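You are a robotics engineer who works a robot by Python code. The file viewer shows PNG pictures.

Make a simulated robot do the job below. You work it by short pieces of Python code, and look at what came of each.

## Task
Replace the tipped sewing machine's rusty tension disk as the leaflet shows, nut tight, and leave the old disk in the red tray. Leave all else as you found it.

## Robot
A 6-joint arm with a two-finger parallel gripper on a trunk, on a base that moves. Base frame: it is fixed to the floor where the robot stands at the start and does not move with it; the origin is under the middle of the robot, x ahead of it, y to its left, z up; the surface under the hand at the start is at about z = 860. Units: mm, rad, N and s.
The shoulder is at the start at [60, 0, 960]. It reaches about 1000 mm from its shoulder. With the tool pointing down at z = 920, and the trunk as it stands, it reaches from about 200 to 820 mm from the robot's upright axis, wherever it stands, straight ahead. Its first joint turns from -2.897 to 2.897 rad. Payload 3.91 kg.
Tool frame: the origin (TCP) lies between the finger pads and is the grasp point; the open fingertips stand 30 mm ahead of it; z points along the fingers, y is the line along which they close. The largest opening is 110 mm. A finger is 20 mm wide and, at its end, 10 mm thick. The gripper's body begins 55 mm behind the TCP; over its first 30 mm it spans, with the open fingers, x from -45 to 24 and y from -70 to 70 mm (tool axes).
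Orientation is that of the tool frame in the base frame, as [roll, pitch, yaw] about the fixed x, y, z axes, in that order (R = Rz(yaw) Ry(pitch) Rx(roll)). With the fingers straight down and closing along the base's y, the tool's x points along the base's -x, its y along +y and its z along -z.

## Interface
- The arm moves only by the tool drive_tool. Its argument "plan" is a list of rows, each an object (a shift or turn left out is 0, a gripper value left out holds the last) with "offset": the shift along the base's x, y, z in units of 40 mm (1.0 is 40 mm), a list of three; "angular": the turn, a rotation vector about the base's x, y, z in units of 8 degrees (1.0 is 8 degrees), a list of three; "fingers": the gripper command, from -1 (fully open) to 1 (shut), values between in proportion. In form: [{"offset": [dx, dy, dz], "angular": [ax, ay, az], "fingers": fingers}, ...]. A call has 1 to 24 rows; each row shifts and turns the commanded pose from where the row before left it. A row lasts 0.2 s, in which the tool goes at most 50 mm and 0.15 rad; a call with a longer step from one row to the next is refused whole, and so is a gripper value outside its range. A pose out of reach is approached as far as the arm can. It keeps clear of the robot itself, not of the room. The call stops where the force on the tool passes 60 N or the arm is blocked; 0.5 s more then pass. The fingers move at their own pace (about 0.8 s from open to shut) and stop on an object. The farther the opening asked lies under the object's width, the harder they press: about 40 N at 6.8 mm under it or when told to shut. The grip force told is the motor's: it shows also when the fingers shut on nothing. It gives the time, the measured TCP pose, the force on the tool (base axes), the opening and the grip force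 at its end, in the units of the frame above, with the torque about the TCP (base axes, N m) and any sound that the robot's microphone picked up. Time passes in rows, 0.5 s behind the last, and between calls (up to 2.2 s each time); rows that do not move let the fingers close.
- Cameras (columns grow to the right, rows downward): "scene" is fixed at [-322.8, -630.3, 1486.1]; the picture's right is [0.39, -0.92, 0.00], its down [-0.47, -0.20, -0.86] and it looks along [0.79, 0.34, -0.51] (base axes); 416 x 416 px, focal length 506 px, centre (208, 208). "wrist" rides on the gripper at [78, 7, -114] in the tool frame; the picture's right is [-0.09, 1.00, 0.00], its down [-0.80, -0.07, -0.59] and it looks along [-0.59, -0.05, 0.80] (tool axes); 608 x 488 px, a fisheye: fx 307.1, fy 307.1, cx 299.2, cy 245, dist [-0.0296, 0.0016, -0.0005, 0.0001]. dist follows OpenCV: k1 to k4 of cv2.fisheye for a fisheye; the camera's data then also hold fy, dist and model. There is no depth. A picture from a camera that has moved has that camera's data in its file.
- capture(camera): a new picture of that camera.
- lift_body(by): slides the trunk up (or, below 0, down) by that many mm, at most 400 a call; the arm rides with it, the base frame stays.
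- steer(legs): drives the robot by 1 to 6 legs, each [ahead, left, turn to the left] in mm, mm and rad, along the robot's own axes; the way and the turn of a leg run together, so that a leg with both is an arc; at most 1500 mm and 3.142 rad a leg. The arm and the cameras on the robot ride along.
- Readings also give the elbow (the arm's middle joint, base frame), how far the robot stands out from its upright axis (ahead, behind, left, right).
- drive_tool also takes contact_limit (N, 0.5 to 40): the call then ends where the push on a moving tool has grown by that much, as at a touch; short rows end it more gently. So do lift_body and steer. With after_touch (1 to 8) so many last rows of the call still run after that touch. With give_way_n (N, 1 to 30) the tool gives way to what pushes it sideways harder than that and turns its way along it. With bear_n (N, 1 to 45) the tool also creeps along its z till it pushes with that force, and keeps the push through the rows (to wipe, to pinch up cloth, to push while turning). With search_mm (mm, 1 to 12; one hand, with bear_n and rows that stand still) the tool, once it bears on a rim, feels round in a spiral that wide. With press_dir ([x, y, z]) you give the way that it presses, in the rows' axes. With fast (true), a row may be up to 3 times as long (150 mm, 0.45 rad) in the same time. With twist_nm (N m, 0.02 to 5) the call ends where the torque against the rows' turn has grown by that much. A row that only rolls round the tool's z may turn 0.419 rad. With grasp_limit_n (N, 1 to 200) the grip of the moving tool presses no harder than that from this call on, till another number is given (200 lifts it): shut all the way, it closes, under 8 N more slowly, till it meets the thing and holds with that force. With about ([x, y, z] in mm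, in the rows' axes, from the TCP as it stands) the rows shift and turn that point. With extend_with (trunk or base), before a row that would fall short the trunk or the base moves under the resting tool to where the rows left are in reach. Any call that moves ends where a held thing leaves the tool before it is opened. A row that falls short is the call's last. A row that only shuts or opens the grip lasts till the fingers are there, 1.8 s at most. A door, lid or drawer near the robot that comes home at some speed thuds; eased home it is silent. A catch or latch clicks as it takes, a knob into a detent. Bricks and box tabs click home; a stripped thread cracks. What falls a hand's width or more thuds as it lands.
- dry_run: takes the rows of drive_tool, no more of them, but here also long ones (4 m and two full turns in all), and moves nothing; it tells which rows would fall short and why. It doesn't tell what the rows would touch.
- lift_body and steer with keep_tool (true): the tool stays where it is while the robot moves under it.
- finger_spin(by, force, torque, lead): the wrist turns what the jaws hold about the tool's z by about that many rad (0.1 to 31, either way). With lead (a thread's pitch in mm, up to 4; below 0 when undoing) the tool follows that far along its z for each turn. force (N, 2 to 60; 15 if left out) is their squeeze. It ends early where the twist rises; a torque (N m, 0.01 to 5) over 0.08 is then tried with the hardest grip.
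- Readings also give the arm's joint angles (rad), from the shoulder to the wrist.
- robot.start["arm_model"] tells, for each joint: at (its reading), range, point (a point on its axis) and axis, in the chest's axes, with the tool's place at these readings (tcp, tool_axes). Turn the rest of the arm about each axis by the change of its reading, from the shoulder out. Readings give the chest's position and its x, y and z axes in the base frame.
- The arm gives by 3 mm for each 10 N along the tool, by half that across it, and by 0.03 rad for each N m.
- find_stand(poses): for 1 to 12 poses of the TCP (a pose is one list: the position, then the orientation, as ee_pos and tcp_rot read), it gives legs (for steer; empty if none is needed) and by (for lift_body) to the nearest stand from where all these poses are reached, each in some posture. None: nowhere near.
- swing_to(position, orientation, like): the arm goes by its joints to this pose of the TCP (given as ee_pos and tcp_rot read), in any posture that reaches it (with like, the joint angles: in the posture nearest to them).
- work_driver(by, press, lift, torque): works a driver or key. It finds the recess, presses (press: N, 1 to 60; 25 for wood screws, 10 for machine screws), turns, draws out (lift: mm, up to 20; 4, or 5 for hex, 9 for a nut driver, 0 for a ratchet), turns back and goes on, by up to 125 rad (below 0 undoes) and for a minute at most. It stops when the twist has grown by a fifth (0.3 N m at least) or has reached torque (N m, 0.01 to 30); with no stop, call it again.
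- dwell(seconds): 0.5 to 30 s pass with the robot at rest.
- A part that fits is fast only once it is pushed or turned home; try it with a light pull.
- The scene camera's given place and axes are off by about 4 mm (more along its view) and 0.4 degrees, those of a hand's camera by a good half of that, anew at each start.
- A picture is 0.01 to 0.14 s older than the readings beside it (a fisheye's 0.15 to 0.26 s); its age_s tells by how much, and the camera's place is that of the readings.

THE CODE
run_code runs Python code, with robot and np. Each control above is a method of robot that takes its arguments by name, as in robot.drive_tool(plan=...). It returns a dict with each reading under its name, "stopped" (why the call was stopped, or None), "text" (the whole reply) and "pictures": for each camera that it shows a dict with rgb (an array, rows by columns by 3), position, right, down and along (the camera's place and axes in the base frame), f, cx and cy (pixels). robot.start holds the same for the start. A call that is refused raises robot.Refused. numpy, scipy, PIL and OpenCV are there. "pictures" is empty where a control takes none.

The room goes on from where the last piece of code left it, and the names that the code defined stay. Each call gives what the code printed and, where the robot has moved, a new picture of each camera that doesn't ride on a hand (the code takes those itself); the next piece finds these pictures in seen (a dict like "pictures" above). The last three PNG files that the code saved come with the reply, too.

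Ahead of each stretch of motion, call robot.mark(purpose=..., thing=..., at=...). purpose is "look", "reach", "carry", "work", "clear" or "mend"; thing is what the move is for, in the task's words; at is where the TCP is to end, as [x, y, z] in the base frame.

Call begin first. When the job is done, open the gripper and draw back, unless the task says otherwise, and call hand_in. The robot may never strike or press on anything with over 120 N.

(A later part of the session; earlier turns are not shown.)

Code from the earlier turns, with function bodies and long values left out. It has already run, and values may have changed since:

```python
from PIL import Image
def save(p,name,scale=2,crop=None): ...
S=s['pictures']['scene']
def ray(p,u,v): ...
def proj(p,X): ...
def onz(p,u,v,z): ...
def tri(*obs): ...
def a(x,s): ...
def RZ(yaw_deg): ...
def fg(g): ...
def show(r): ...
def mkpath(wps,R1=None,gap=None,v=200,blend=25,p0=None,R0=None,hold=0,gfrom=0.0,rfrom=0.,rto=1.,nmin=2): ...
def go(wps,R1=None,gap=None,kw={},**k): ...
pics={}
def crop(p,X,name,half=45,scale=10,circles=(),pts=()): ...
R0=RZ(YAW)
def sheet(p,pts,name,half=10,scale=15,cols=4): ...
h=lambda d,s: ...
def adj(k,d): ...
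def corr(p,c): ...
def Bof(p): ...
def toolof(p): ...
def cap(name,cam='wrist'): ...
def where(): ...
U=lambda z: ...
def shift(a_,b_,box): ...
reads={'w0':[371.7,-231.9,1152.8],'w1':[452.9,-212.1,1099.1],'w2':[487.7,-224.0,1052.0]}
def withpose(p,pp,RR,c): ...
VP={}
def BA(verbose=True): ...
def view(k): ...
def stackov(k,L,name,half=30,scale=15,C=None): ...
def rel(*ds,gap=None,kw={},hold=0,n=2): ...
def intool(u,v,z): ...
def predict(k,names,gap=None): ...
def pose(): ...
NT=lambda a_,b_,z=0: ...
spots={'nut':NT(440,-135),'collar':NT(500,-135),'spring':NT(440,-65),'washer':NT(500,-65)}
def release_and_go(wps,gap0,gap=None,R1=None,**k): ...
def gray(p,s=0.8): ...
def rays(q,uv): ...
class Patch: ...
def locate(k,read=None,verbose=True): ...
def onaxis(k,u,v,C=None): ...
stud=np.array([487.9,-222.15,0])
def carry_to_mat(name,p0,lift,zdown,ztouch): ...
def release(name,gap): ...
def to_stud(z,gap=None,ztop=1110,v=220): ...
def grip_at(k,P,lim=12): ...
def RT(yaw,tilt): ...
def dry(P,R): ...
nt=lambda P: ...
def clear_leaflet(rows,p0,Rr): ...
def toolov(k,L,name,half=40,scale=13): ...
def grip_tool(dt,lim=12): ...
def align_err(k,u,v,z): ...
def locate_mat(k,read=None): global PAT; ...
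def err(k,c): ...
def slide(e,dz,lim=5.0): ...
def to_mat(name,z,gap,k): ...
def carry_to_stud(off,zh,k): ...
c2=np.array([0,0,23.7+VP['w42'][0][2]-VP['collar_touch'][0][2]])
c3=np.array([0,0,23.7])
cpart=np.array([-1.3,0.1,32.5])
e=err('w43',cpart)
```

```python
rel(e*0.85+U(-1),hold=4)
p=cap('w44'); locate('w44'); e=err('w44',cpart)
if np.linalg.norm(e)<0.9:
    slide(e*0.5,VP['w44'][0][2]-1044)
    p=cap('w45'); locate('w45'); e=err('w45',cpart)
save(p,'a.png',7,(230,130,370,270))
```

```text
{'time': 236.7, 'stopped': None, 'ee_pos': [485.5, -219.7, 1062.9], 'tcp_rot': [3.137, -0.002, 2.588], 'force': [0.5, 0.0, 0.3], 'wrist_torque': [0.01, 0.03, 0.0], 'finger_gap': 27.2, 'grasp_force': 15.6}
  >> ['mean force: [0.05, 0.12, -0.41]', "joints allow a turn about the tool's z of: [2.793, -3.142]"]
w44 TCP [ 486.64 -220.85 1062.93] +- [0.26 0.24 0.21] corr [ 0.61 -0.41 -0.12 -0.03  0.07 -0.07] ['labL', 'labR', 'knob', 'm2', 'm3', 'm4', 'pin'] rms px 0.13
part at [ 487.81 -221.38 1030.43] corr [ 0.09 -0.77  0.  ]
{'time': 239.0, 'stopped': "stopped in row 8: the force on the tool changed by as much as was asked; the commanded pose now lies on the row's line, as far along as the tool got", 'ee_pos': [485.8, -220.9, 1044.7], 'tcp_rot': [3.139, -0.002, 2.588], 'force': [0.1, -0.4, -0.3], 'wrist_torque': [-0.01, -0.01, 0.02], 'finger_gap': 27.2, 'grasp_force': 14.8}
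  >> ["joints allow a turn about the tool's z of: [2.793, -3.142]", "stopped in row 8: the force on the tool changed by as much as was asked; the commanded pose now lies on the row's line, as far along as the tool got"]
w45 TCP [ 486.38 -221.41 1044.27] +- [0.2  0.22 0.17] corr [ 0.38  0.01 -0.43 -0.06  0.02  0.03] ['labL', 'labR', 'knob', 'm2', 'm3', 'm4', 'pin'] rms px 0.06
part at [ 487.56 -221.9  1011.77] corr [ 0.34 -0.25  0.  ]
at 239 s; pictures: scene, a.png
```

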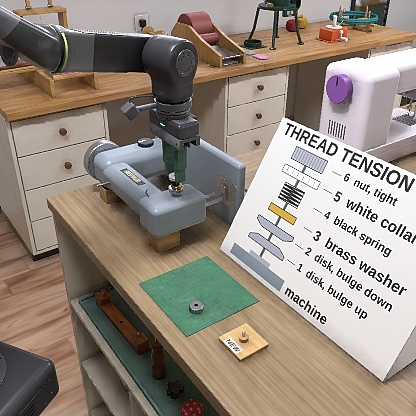

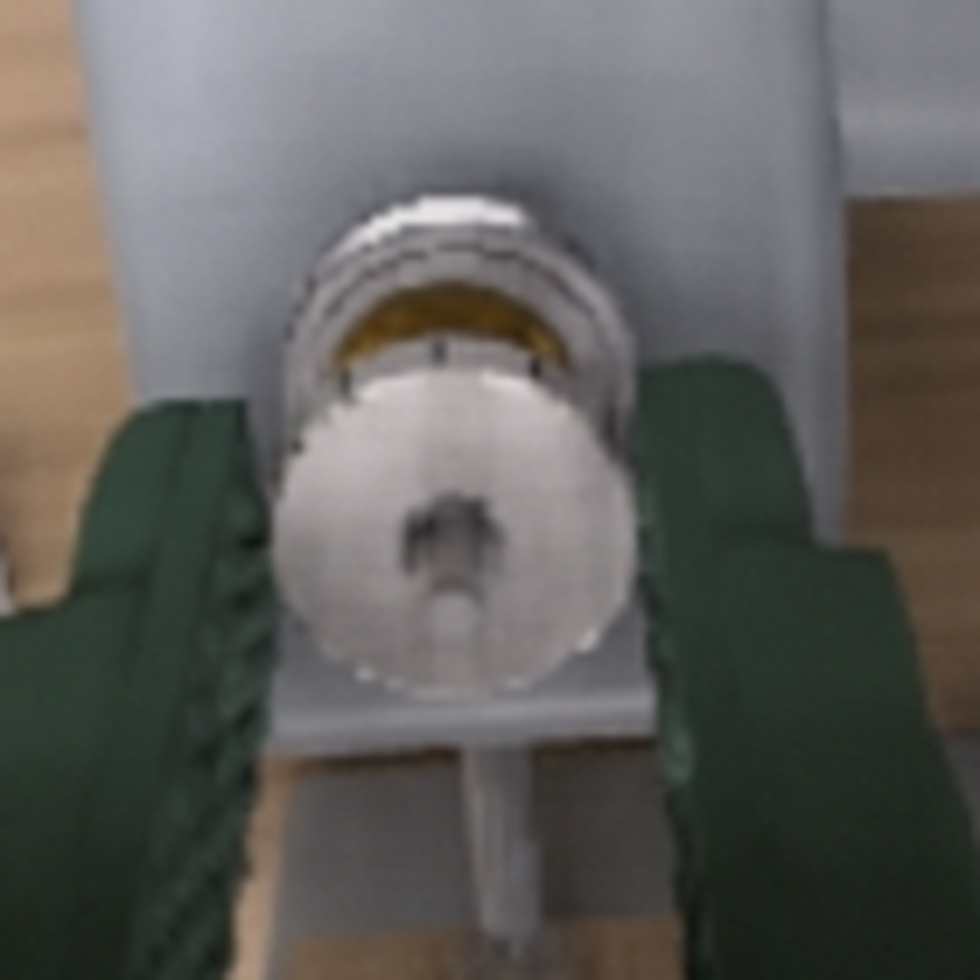

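```python
release('white collar',38)
p=cap('w46'); locate('w46'); stackov('w46',[(1028.4,2),(1018.4,14),(997.4,11),(991.3,15)],'b.png',45,10)
robot.mark(purpose='reach',thing='tension nut',at=list(spots['nut']+U(894)))
to_mat('nut',898,None,'w46')
p=cap('w47'); locate_mat('w47'); locate_mat('w8',reads['w8']); c2=np.array([0,0,VP['w47'][0][2]-873.4]); print(c2)
pics['w47']['rgb']=np.clip(255*(p['rgb']/255.)**.7,0,255).astype(np.uint8)
toolov('w47',[(c2,12),(c2,3.4),(c2+[0,0,12],12)],'a.png')
```

```text
{'time': 240.0, 'stopped': None, 'ee_pos': [485.8, -220.6, 1044.4], 'tcp_rot': [3.137, -0.004, 2.588], 'force': [0.1, 0.0, -0.8], 'wrist_torque': [-0.03, -0.04, -0.01], 'finger_gap': 38.1, 'grasp_force': 0.0}
  >> ['mean force: [-0.3, 0.15, 0.75]', "joints allow a turn about the tool's z of: [2.793, -3.142]"]
w46 TCP [ 486.82 -221.01 1043.46] +- [0.21 0.23 0.18] corr [ 0.78  0.07 -0.9  -0.07  0.03  0.03] ['labL', 'labR', 'knob', 'm2', 'm3', 'm4', 'pin'] rms px 0.07
b.png box (np.int64(249), np.int64(154), np.int64(339), np.int64(244)) scale 10
{'time': 243.9, 'stopped': None, 'ee_pos': [298.4, -346.3, 899.3], 'tcp_rot': [-3.137, -0.002, 2.579], 'force': [-0.4, -0.4, -0.3], 'wrist_torque': [0.0, 0.04, -0.06], 'finger_gap': 38.1, 'grasp_force': 0.1}
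  >> ['mean force: [-0.07, -0.02, -0.03]', "joints allow a turn about the tool's z of: [3.142, -2.618]"]
w47 TCP [ 299.45 -348.48  898.53] +- [0.14 0.16 0.25] corr [ 0.23 -1.12 -0.74 -0.01 -0.01 -0.1 ] ['m1', 'm4'] rms px 0.11
w8 TCP [ 301.22 -349.23  893.73] +- [0.13 0.15 0.24] corr [ 0.75 -0.71 -0.82 -0.02 -0.    0.01] ['m1', 'm4'] rms px 0.04
[ 0.     0.    25.126]
a.png box (np.int64(254), np.int64(163), np.int64(334), np.int64(243)) scale 13
at 244 s; pictures: scene, b.png, a.png
```

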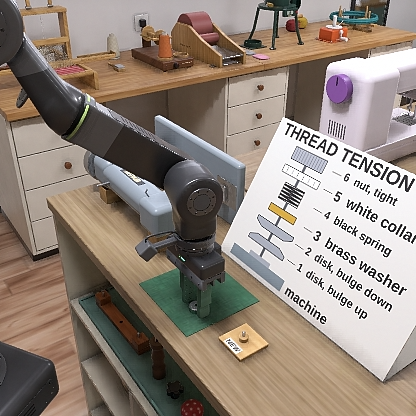

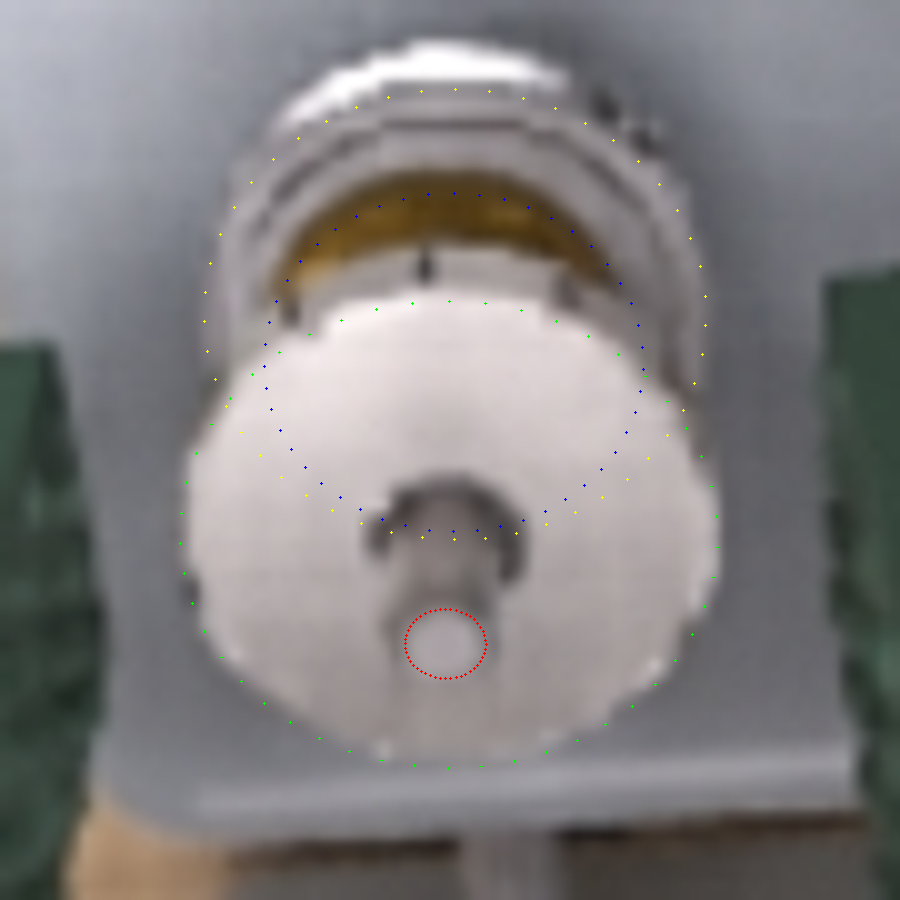

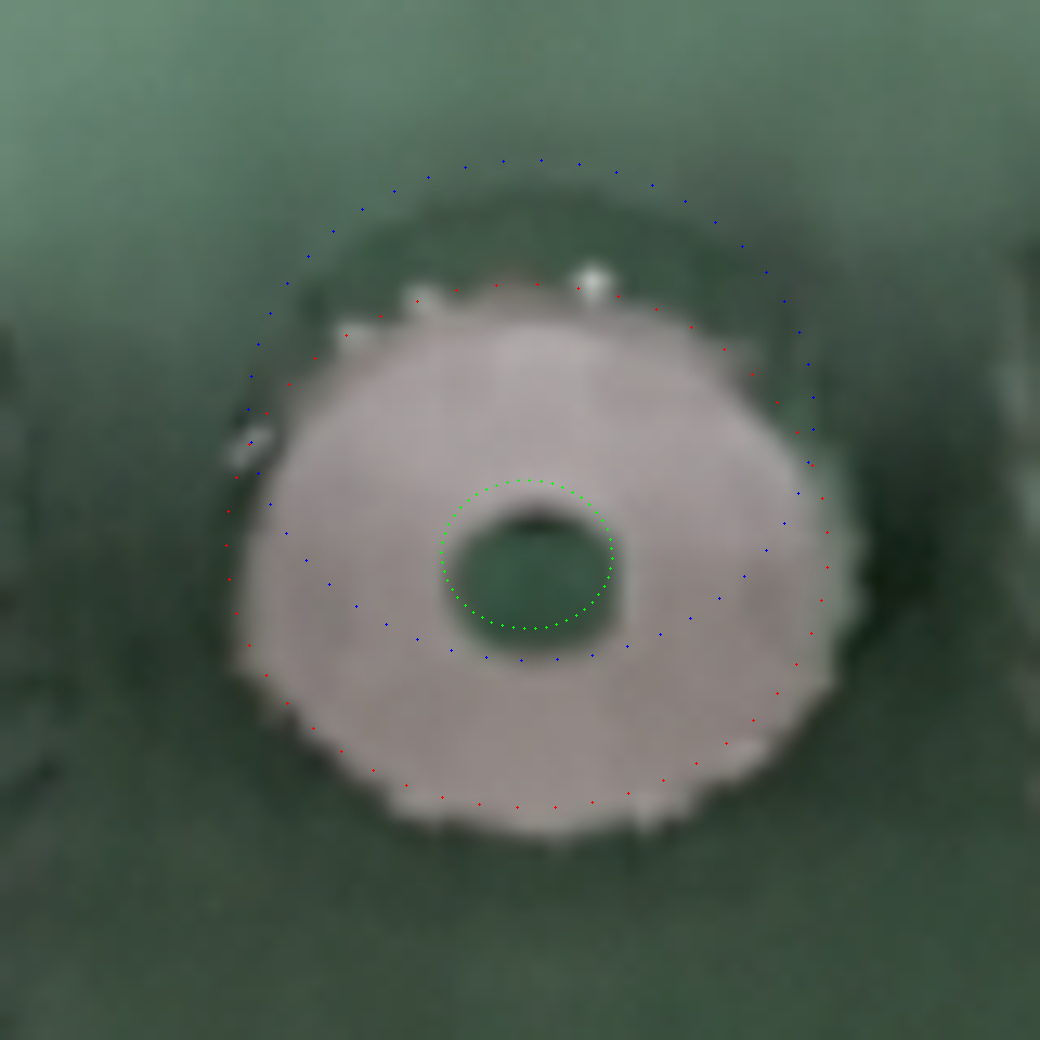

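```python
rel(R0.apply([-1.25,0.35,4.6]),hold=3)
p=cap('w48'); locate_mat('w48'); c2=np.array([0,0,VP['w48'][0][2]-873.3]); print(c2)
pics['w48']['rgb']=np.clip(255*(p['rgb']/255.)**.7,0,255).astype(np.uint8)
toolov('w48',[(c2,12),(c2,3.4),(c2+[0,0,12],12)],'a.png')
```

```text
{'time': 245.0, 'stopped': None, 'ee_pos': [302.0, -347.1, 893.7], 'tcp_rot': [-3.137, -0.002, 2.579], 'force': [-0.3, 0.0, 0.6], 'wrist_torque': [0.02, 0.01, 0.01], 'finger_gap': 38.1, 'grasp_force': 0.0}
  >> ['mean force: [-0.2, -0.3, 0.02]', "joints allow a turn about the tool's z of: [3.142, -2.618]"]
w48 TCP [ 301.49 -349.51  893.84] +- [0.13 0.15 0.23] corr [-0.12 -1.73 -0.03 -0.    0.   -0.03] ['m1', 'm4'] rms px 0.05
[ 0.     0.    20.538]
a.png box (np.int64(254), np.int64(163), np.int64(334), np.int64(243)) scale 13
at 245 s; pictures: scene, a.png
```

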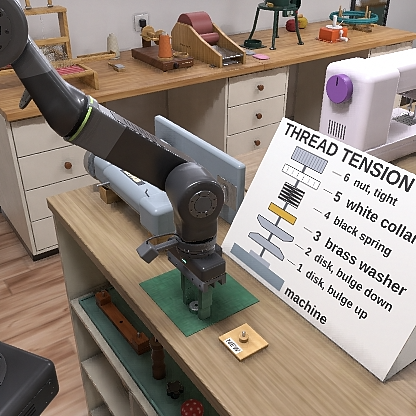

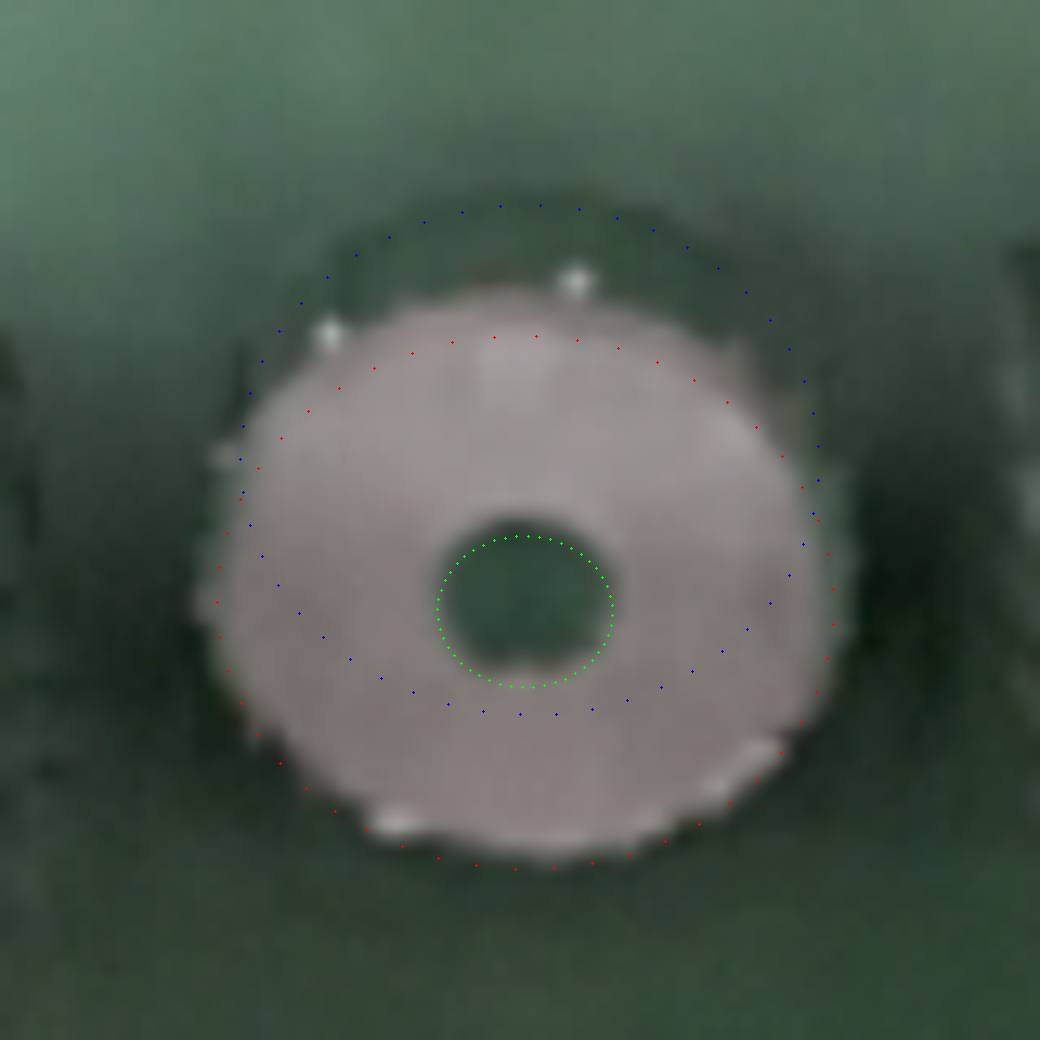

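```python
grip_tool([0.55,0,0],25)
p=cap('w49'); locate_mat('w49'); c2=np.array([0,0,VP['w49'][0][2]-873.3]); print(c2)
pics['w49']['rgb']=np.clip(255*(p['rgb']/255.)**.7,0,255).astype(np.uint8)
toolov('w49',[(c2,12),(c2,3.4),(c2+[0,0,12],12)],'a.png')
```

```text
{'time': 246.5, 'stopped': None, 'ee_pos': [301.8, -347.2, 893.2], 'tcp_rot': [-3.14, -0.004, 2.579], 'force': [-0.1, 0.3, -0.5], 'wrist_torque': [-0.02, -0.01, 0.02], 'finger_gap': 23.5, 'grasp_force': 24.0}
  >> ["joints allow a turn about the tool's z of: [3.142, -2.618]"]
w49 TCP [ 301.32 -349.52  893.66] +- [0.14 0.15 0.23] corr [-0.36 -1.31  0.12  0.   -0.   -0.08] ['m1', 'm4'] rms px 0.1
[ 0.     0.    20.361]
a.png box (np.int64(254), np.int64(163), np.int64(334), np.int64(243)) scale 13
at 247 s; pictures: scene, a.png
```

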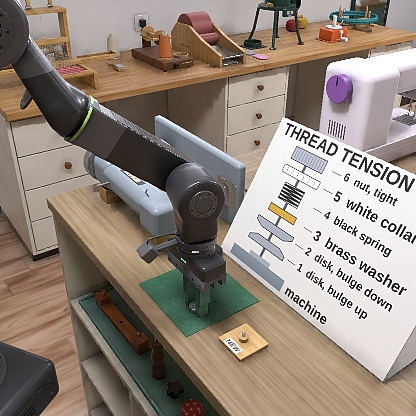

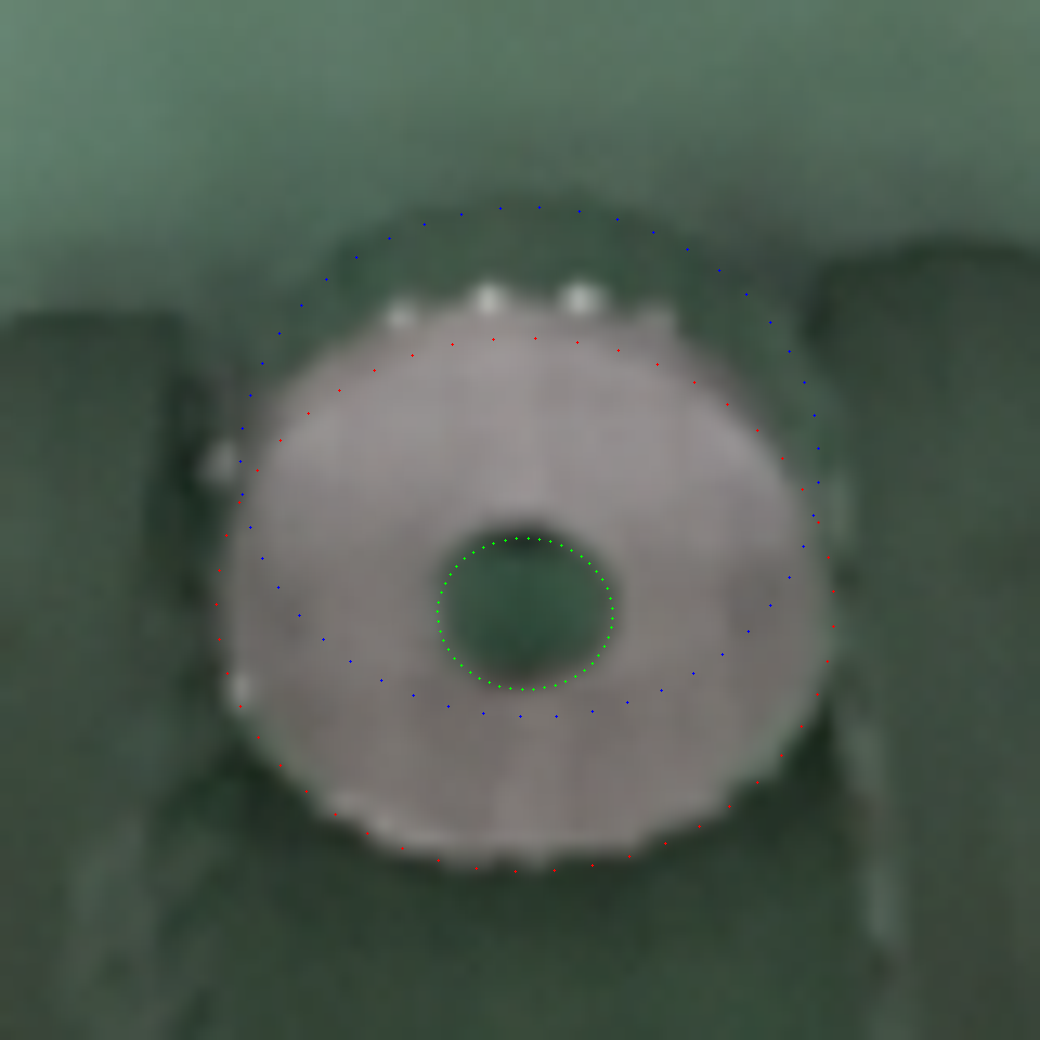

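```python
cpart=np.array([0.5,0,32.4])
robot.mark(purpose='carry',thing='tension nut onto the stud',at=list(stud+U(1055.5)))
carry_to_stud(cpart,1066,'w49')
p=cap('w50'); locate('w50'); e=err('w50',cpart); toolov('w50',[(cpart,12),(cpart-[0,0,12],3.4),(cpart-[0,0,12],12)],'a.png',40,13); where()
```

```text
{'time': 250.4, 'stopped': None, 'ee_pos': [489.2, -222.5, 1067.1], 'tcp_rot': [3.139, 0.0, 2.588], 'force': [-1.7, -0.8, -0.2], 'wrist_torque': [0.02, 0.0, 0.03], 'finger_gap': 23.4, 'grasp_force': 23.1}
  >> ['mean force: [-0.01, 0.17, -0.17]', "joints allow a turn about the tool's z of: [2.793, -3.142]"]
w50 TCP [ 489.14 -222.4  1066.98] +- [0.23 0.25 0.2 ] corr [ 0.24  0.8  -0.56  0.05 -0.02  0.  ] ['labL', 'labR', 'knob', 'm2', 'm3', 'm4', 'pin'] rms px 0.07
part at [ 488.72 -222.12 1034.58] corr [-0.82 -0.03  0.  ]
a.png box (np.int64(254), np.int64(163), np.int64(334), np.int64(243)) scale 13
cam-tcp [ 488.89 -223.2  1067.54] rot err(deg) [-0.01  0.02  0.23]
at 250 s; pictures: scene, a.png
```

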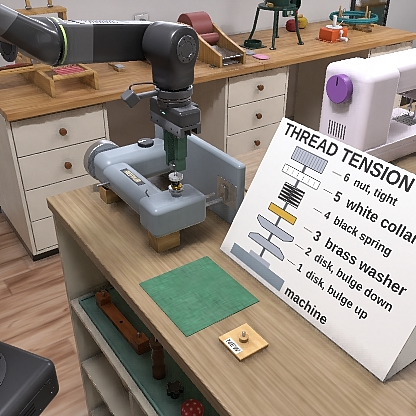

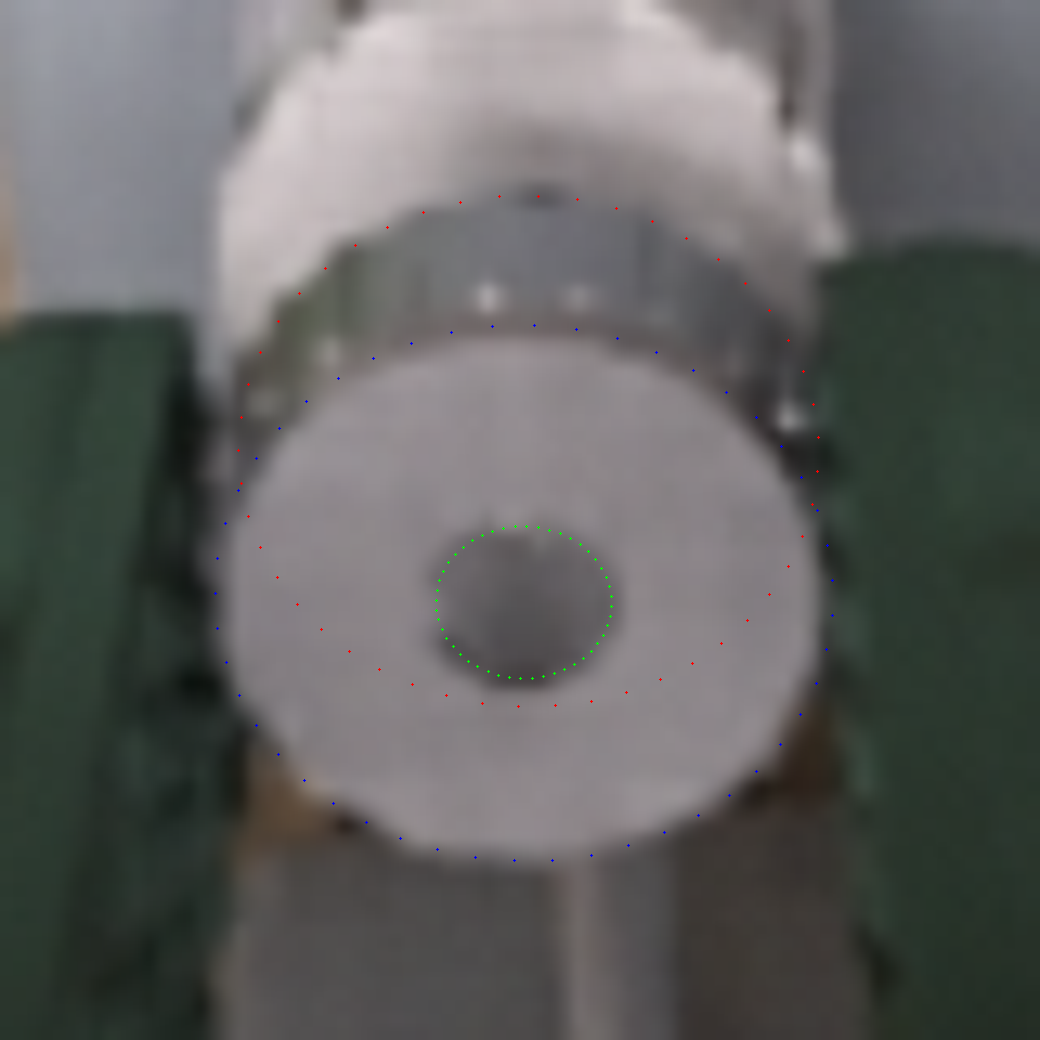

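```python
cpart=np.array([0.3,0,32.4])
rel(np.array([-0.85,0.05,-3.0]),hold=3)
p=cap('w51'); locate('w51'); e=err('w51',cpart)
if np.linalg.norm(e)<0.8:
    r=show(robot.drive_tool(plan=[{'offset':((e*.5+U(-1.5))/40).tolist()}]+[{'offset':[0,0,-2/40]}]*6,contact_limit=4))
    p=cap('w52'); locate('w52'); e=err('w52',cpart)
save(p,'a.png',7,(230,130,370,270))
```

```text
{'time': 251.5, 'stopped': None, 'ee_pos': [488.8, -222.2, 1063.8], 'tcp_rot': [3.139, 0.0, 2.588], 'force': [-0.6, 0.7, -1.1], 'wrist_torque': [-0.02, 0.0, -0.01], 'finger_gap': 23.4, 'grasp_force': 23.2}
  >> ['mean force: [0.28, 0.02, -0.18]', "joints allow a turn about the tool's z of: [2.793, -3.142]"]
w51 TCP [ 488.66 -222.4  1063.2 ] +- [0.22 0.22 0.2 ] corr [-0.57 -0.08 -0.63 -0.02  0.02 -0.07] ['labL', 'labR', 'knob', 'm2', 'm3', 'm4', 'pin'] rms px 0.07
part at [ 488.38 -222.19 1030.8 ] corr [-0.48  0.04  0.  ]
{'time': 253.2, 'stopped': "stopped in row 6: the force on the tool changed by as much as was asked; the commanded pose now lies on the row's line, as far along as the tool got", 'ee_pos': [487.7, -222.9, 1055.2], 'tcp_rot': [3.139, 0.002, 2.588], 'force': [1.3, -0.1, -0.2], 'wrist_torque': [-0.04, -0.04, 0.02], 'finger_gap': 23.4, 'grasp_force': 23.3}
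  >> ["joints allow a turn about the tool's z of: [2.793, -3.142]", "stopped in row 6: the force on the tool changed by as much as was asked; the commanded pose now lies on the row's line, as far along as the tool got"]
w52 TCP [ 488.34 -222.39 1054.8 ] +- [0.21 0.21 0.18] corr [ 0.6   0.05 -0.47 -0.    0.   -0.04] ['labL', 'labR', 'knob', 'm2', 'm3', 'm4', 'pin'] rms px 0.06
part at [ 488.13 -222.23 1022.4 ] corr [-0.23  0.08  0.  ]
at 253 s; pictures: scene, a.png
```

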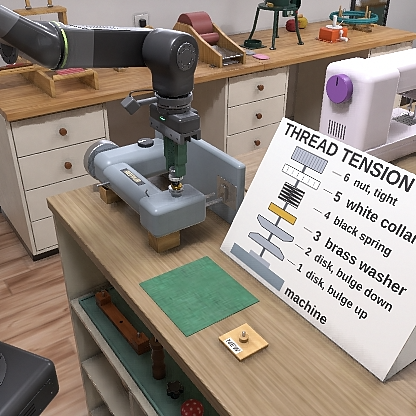

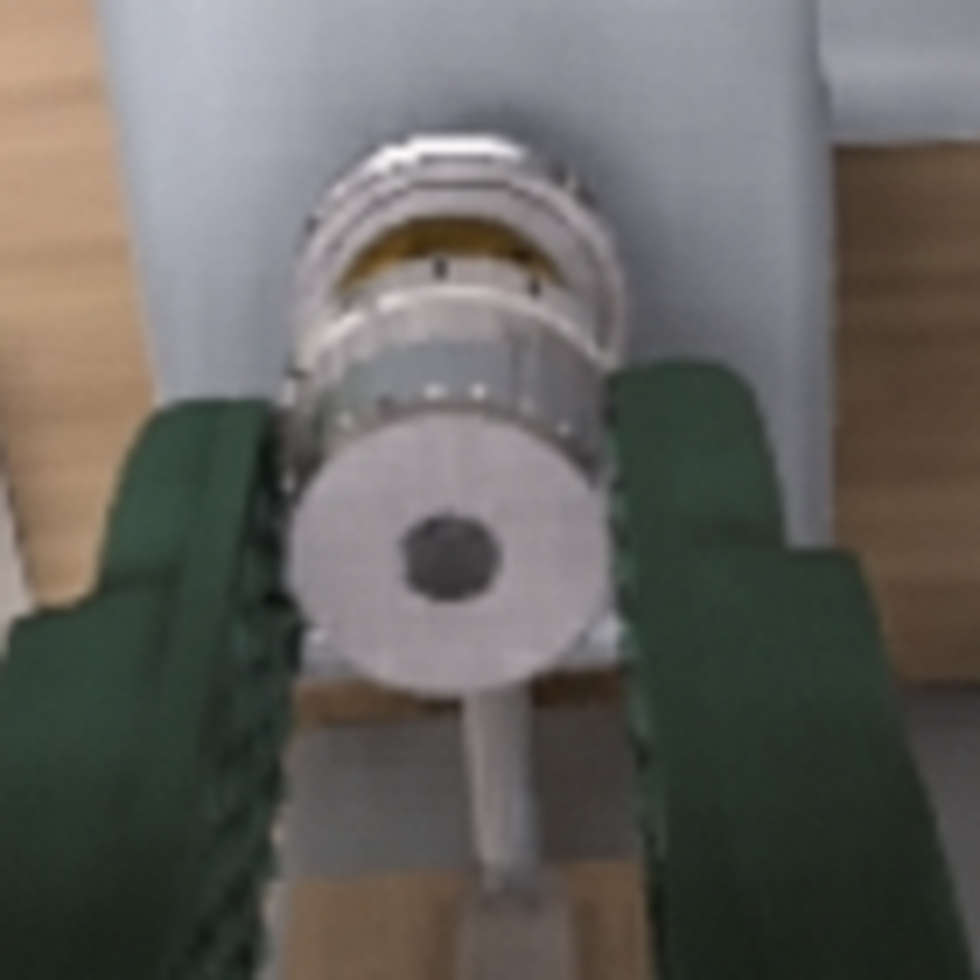

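```python
robot.mark(purpose='work',thing='tension nut (screw on)',at=list(stud+U(1051)))
r=show(robot.finger_spin(by=12.6,force=15,lead=1.0))
p=cap('w53'); locate('w53'); save(p,'a.png',7,(230,130,370,270)); where(); print(r['joint angles'])
```

```text
{'time': 302.0, 'stopped': None, 'ee_pos': [487.8, -221.2, 1053.5], 'tcp_rot': [-3.138, -0.008, 2.553], 'force': [0.1, 0.1, -1.0], 'wrist_torque': [-0.02, -0.01, 0.01], 'finger_gap': 36.5, 'grasp_force': 0.0}
  >> ['mean force: [0.48, 0.06, 0.0]', 'fingers rolled: 12.601', 'strokes: 6']
w53 TCP [ 488.18 -222.39 1053.66] +- [0.21 0.21 0.18] corr [ 0.33 -0.6  -0.63  0.02 -0.02 -0.06] ['labL', 'labR', 'knob', 'm2', 'm3', 'm4', 'pin'] rms px 0.05
cam-tcp [ 487.86 -221.8  1054.29] rot err(deg) [-0.05  0.44 -1.6 ]
[0.342, 0.426, 0.0, 1.321, -0.002, 1.4, 0.246]
at 302 s; pictures: scene, a.png
```

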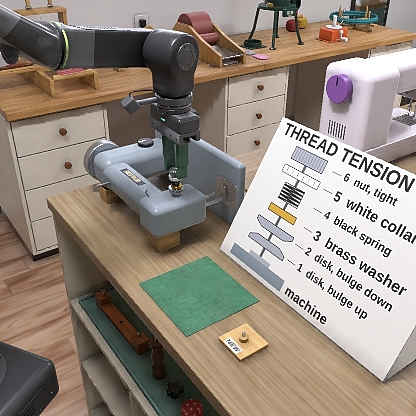

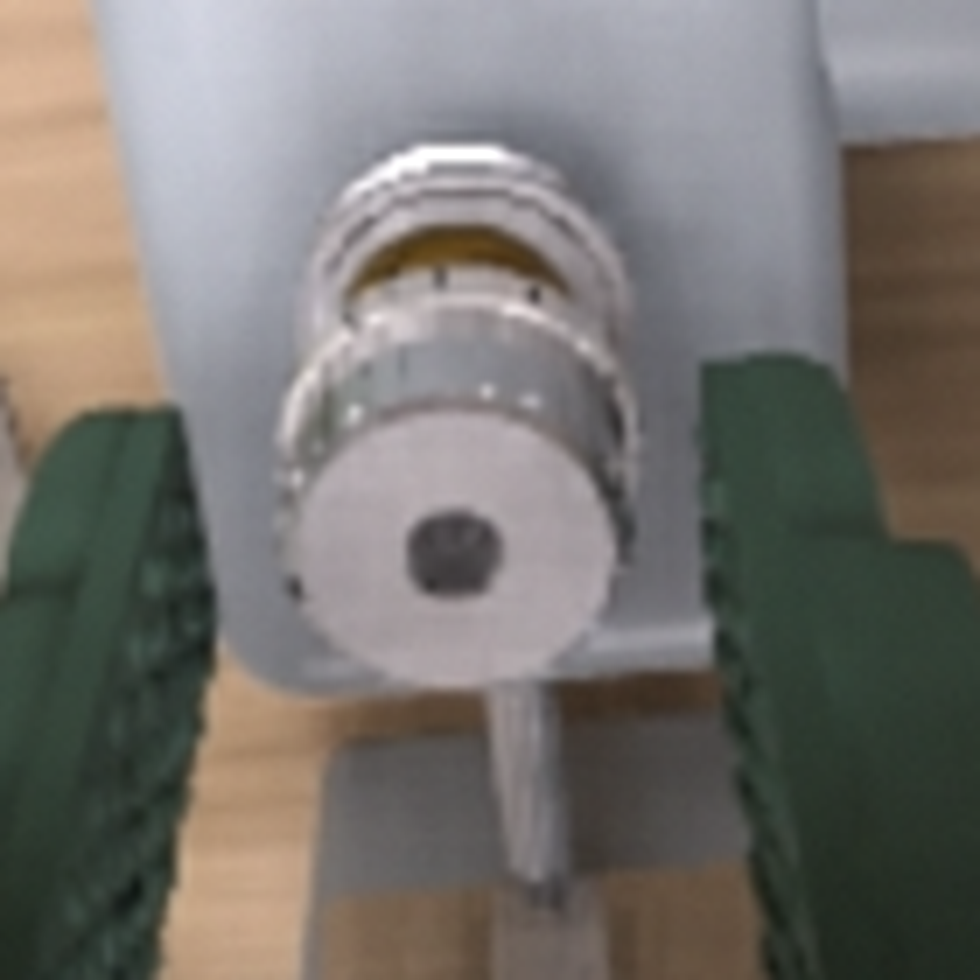

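```python
for k,uv in(('w52',(450,558)),('w53',(454,553)),('w3',(459,580)),('w4',(450,560))): print(k,onaxis(k,230+a(uv[0],7),130+a(uv[1],7)))
```

```text
w52 [ 487.953 -222.084 1034.808]
w53 [ 487.995 -222.041 1032.487]
w3 [ 487.936 -222.104 1030.021]
w4 [ 488.007 -222.016 1031.399]
at 302 s; pictures: none, as the robot has not moved
```

```python
robot.mark(purpose='work',thing='tension nut (tighten)',at=list(stud+U(1051)))
robot.drive_tool(plan=[{'offset':[0,0,0]}],grasp_limit_n=200)
r=show(robot.finger_spin(by=20,force=15,torque=0.3,lead=1.0))
p=cap('w54'); save(p,'a.png',7,(230,130,370,270)); where(); print(r['joint angles'])
```

```text
{'time': 364.6, 'stopped': 'the twist at the wrist rose to the torque asked for', 'ee_pos': [488.0, -223.4, 1053.4], 'tcp_rot': [-3.128, -0.001, 1.134], 'force': [0.0, -0.1, 0.0], 'wrist_torque': [0.01, 0.02, 0.02], 'finger_gap': 37.4, 'grasp_force': 0.1}
  >> ['mean force: [0.09, 0.01, -0.28]', 'fingers rolled: 13.963', 'strokes: 7', 'stopped: the twist at the wrist rose to the torque asked for']
cam-tcp [ 487.86 -223.58 1053.29] rot err(deg) [ -0.28   0.93 -82.98]
[0.346, 0.431, 0.0, 1.318, 0.002, 1.405, 1.663]
at 365 s; pictures: scene, a.png
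```

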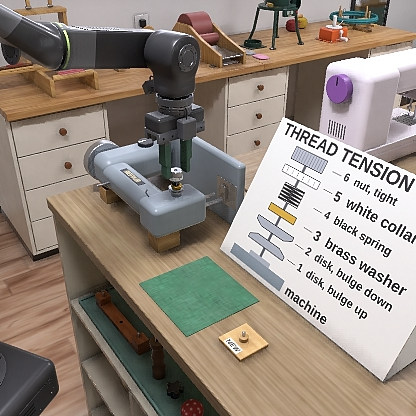

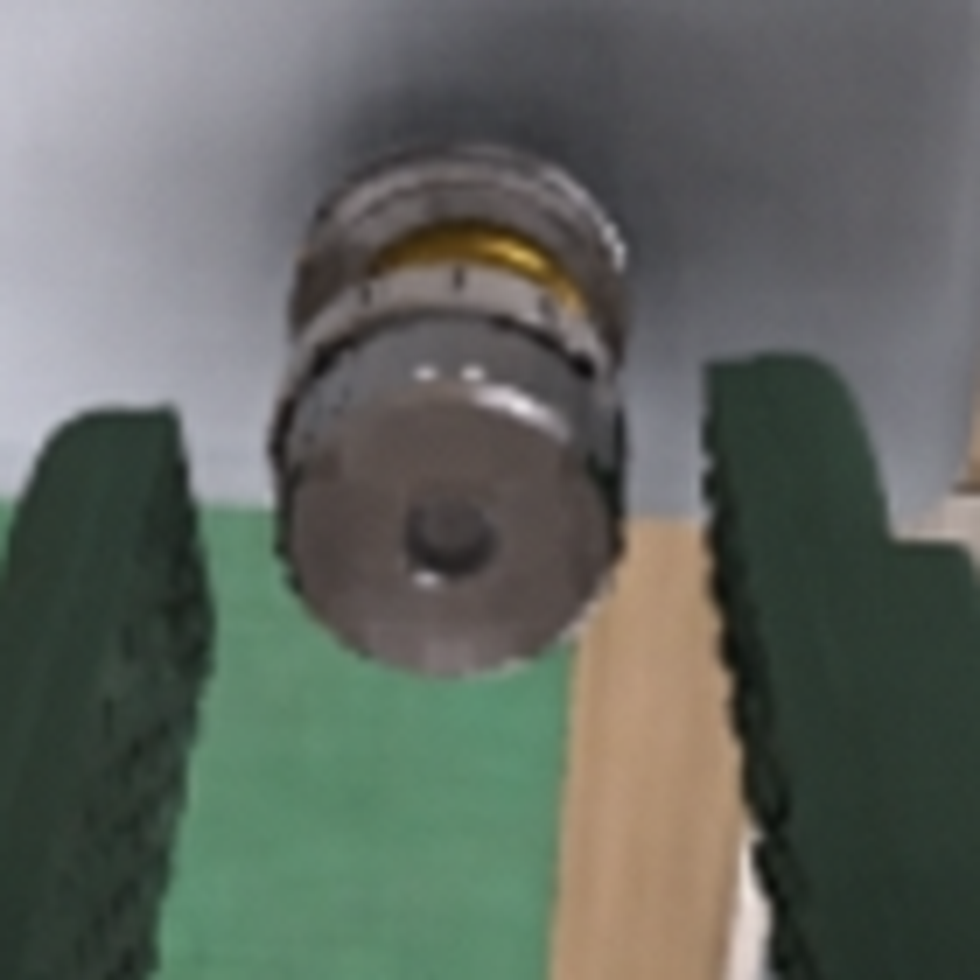

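```python
p0,_=pose(); T=np.array([440.,-204,1115])
robot.mark(purpose='clear',thing='tension nut',at=list(T))
go([p0+U(50),T],R0,gap=110,gfrom=.25,v=120,blend=25,rfrom=.15,hold=1)
p=cap('w55'); locate('w55'); save(p,'w.png',2)
L=[(1030.3,12),(1030.3,3.3),(1018.4,14),(997.4,11),(991.3,15)]
stackov('w55',L,'a.png',34,13)
s2=cap('s2','scene')
A=np.hstack([np.array(Image.fromarray(x['rgb']).crop((155,158,197,205)).resize((588,658),Image.BICUBIC)) for x in(S,s2)]); Image.fromarray(A).save('b.png')
```

```text
{'time': 368.1, 'stopped': None, 'ee_pos': [440.9, -203.2, 1113.6], 'tcp_rot': [3.141, -0.005, 2.583], 'force': [0.0, 0.4, 0.0], 'wrist_torque': [0.0, 0.02, 0.02], 'finger_gap': 109.6, 'grasp_force': 0.1}
  >> ["joints allow a turn about the tool's z of: [2.793, -3.142]"]
w55 TCP [ 441.12 -203.79 1113.65] +- [0.36 0.33 0.29] corr [ 0.5  -0.12  0.17  0.02 -0.01 -0.18] ['labL', 'labR', 'm2', 'm3', 'm4', 'pin'] rms px 0.16
a.png box (np.int64(278), np.int64(179), np.int64(346), np.int64(247)) scale 13
at 368 s; pictures: scene, w.png, a.png, b.png
```

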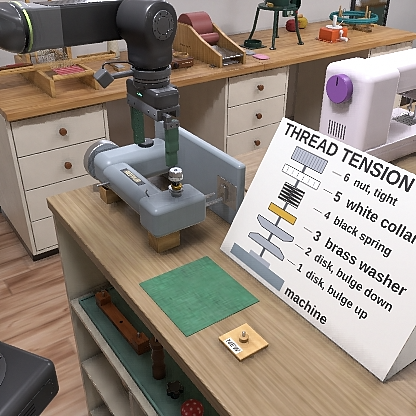

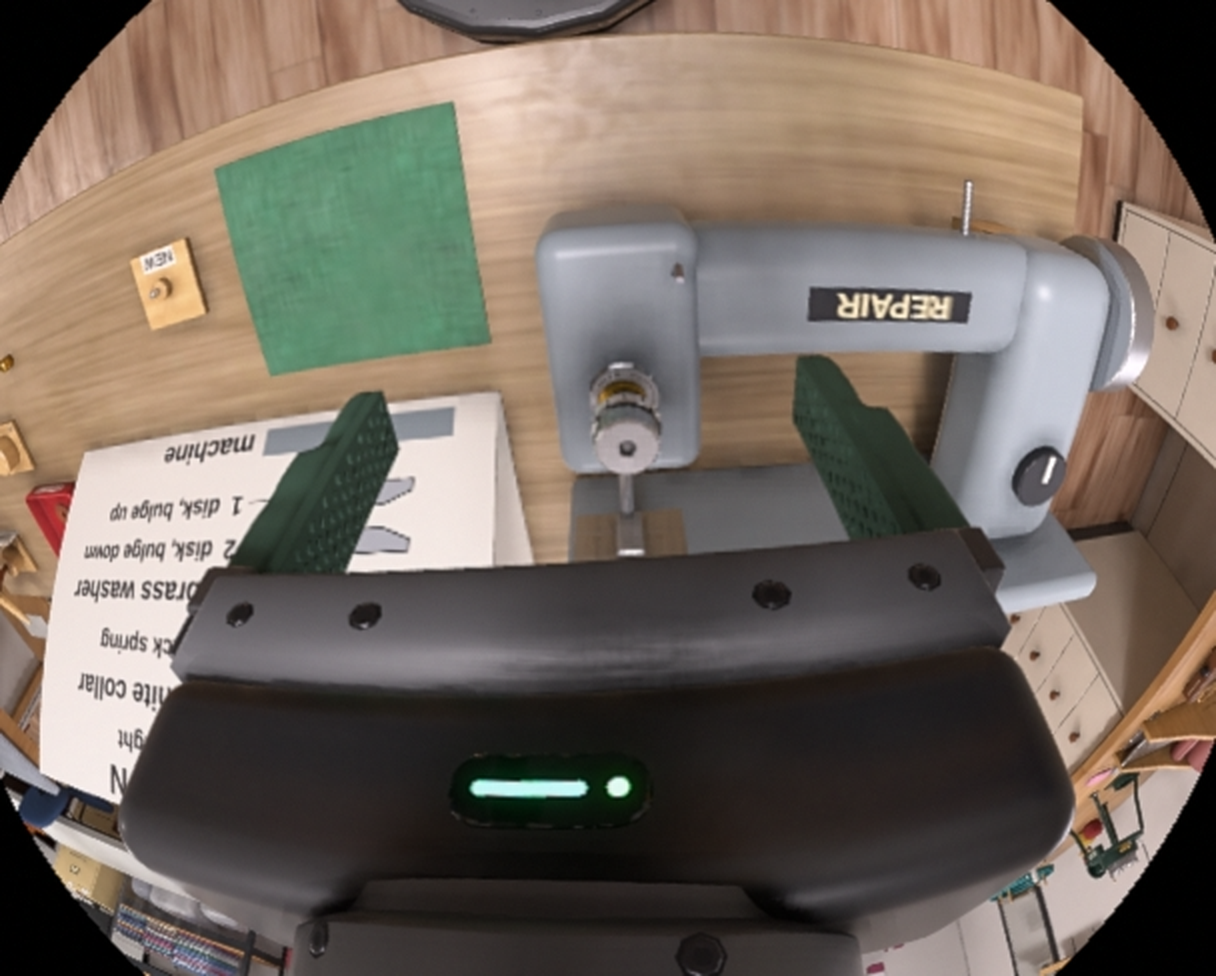

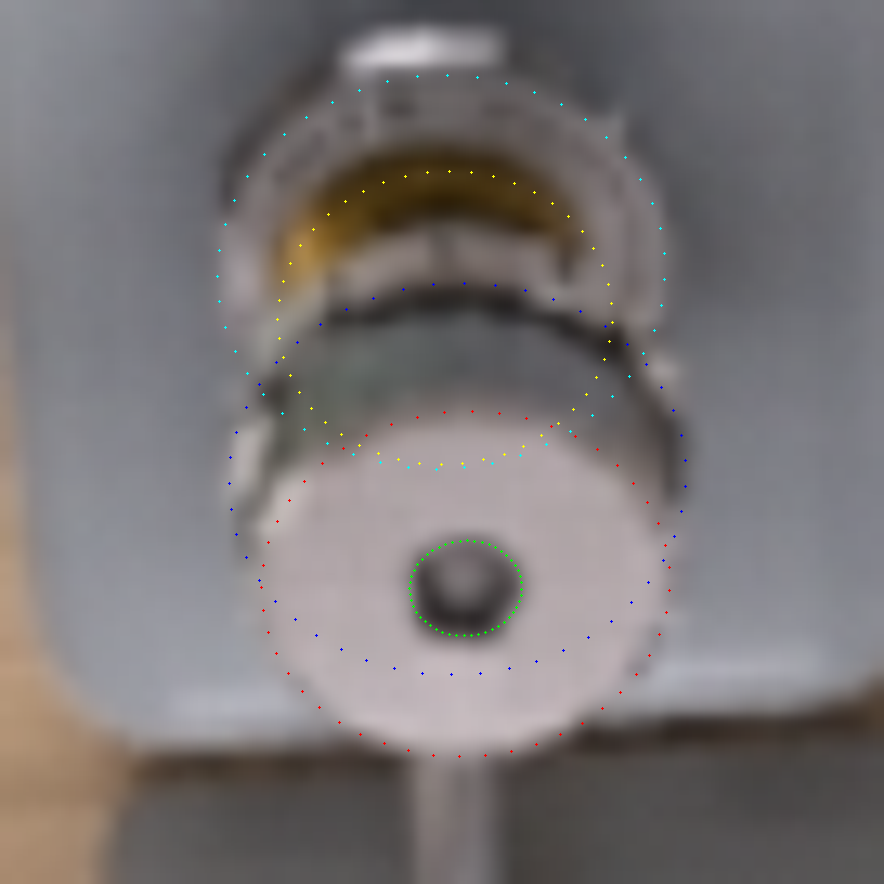

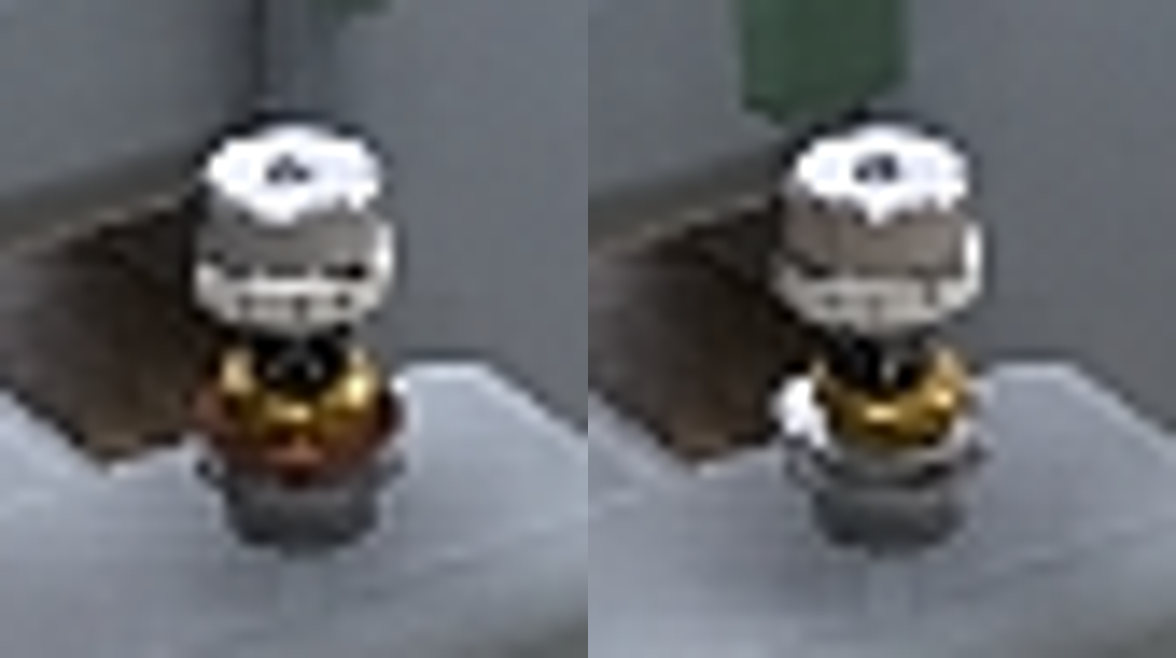

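Request:
hand_in()

```text
Handed in.
```

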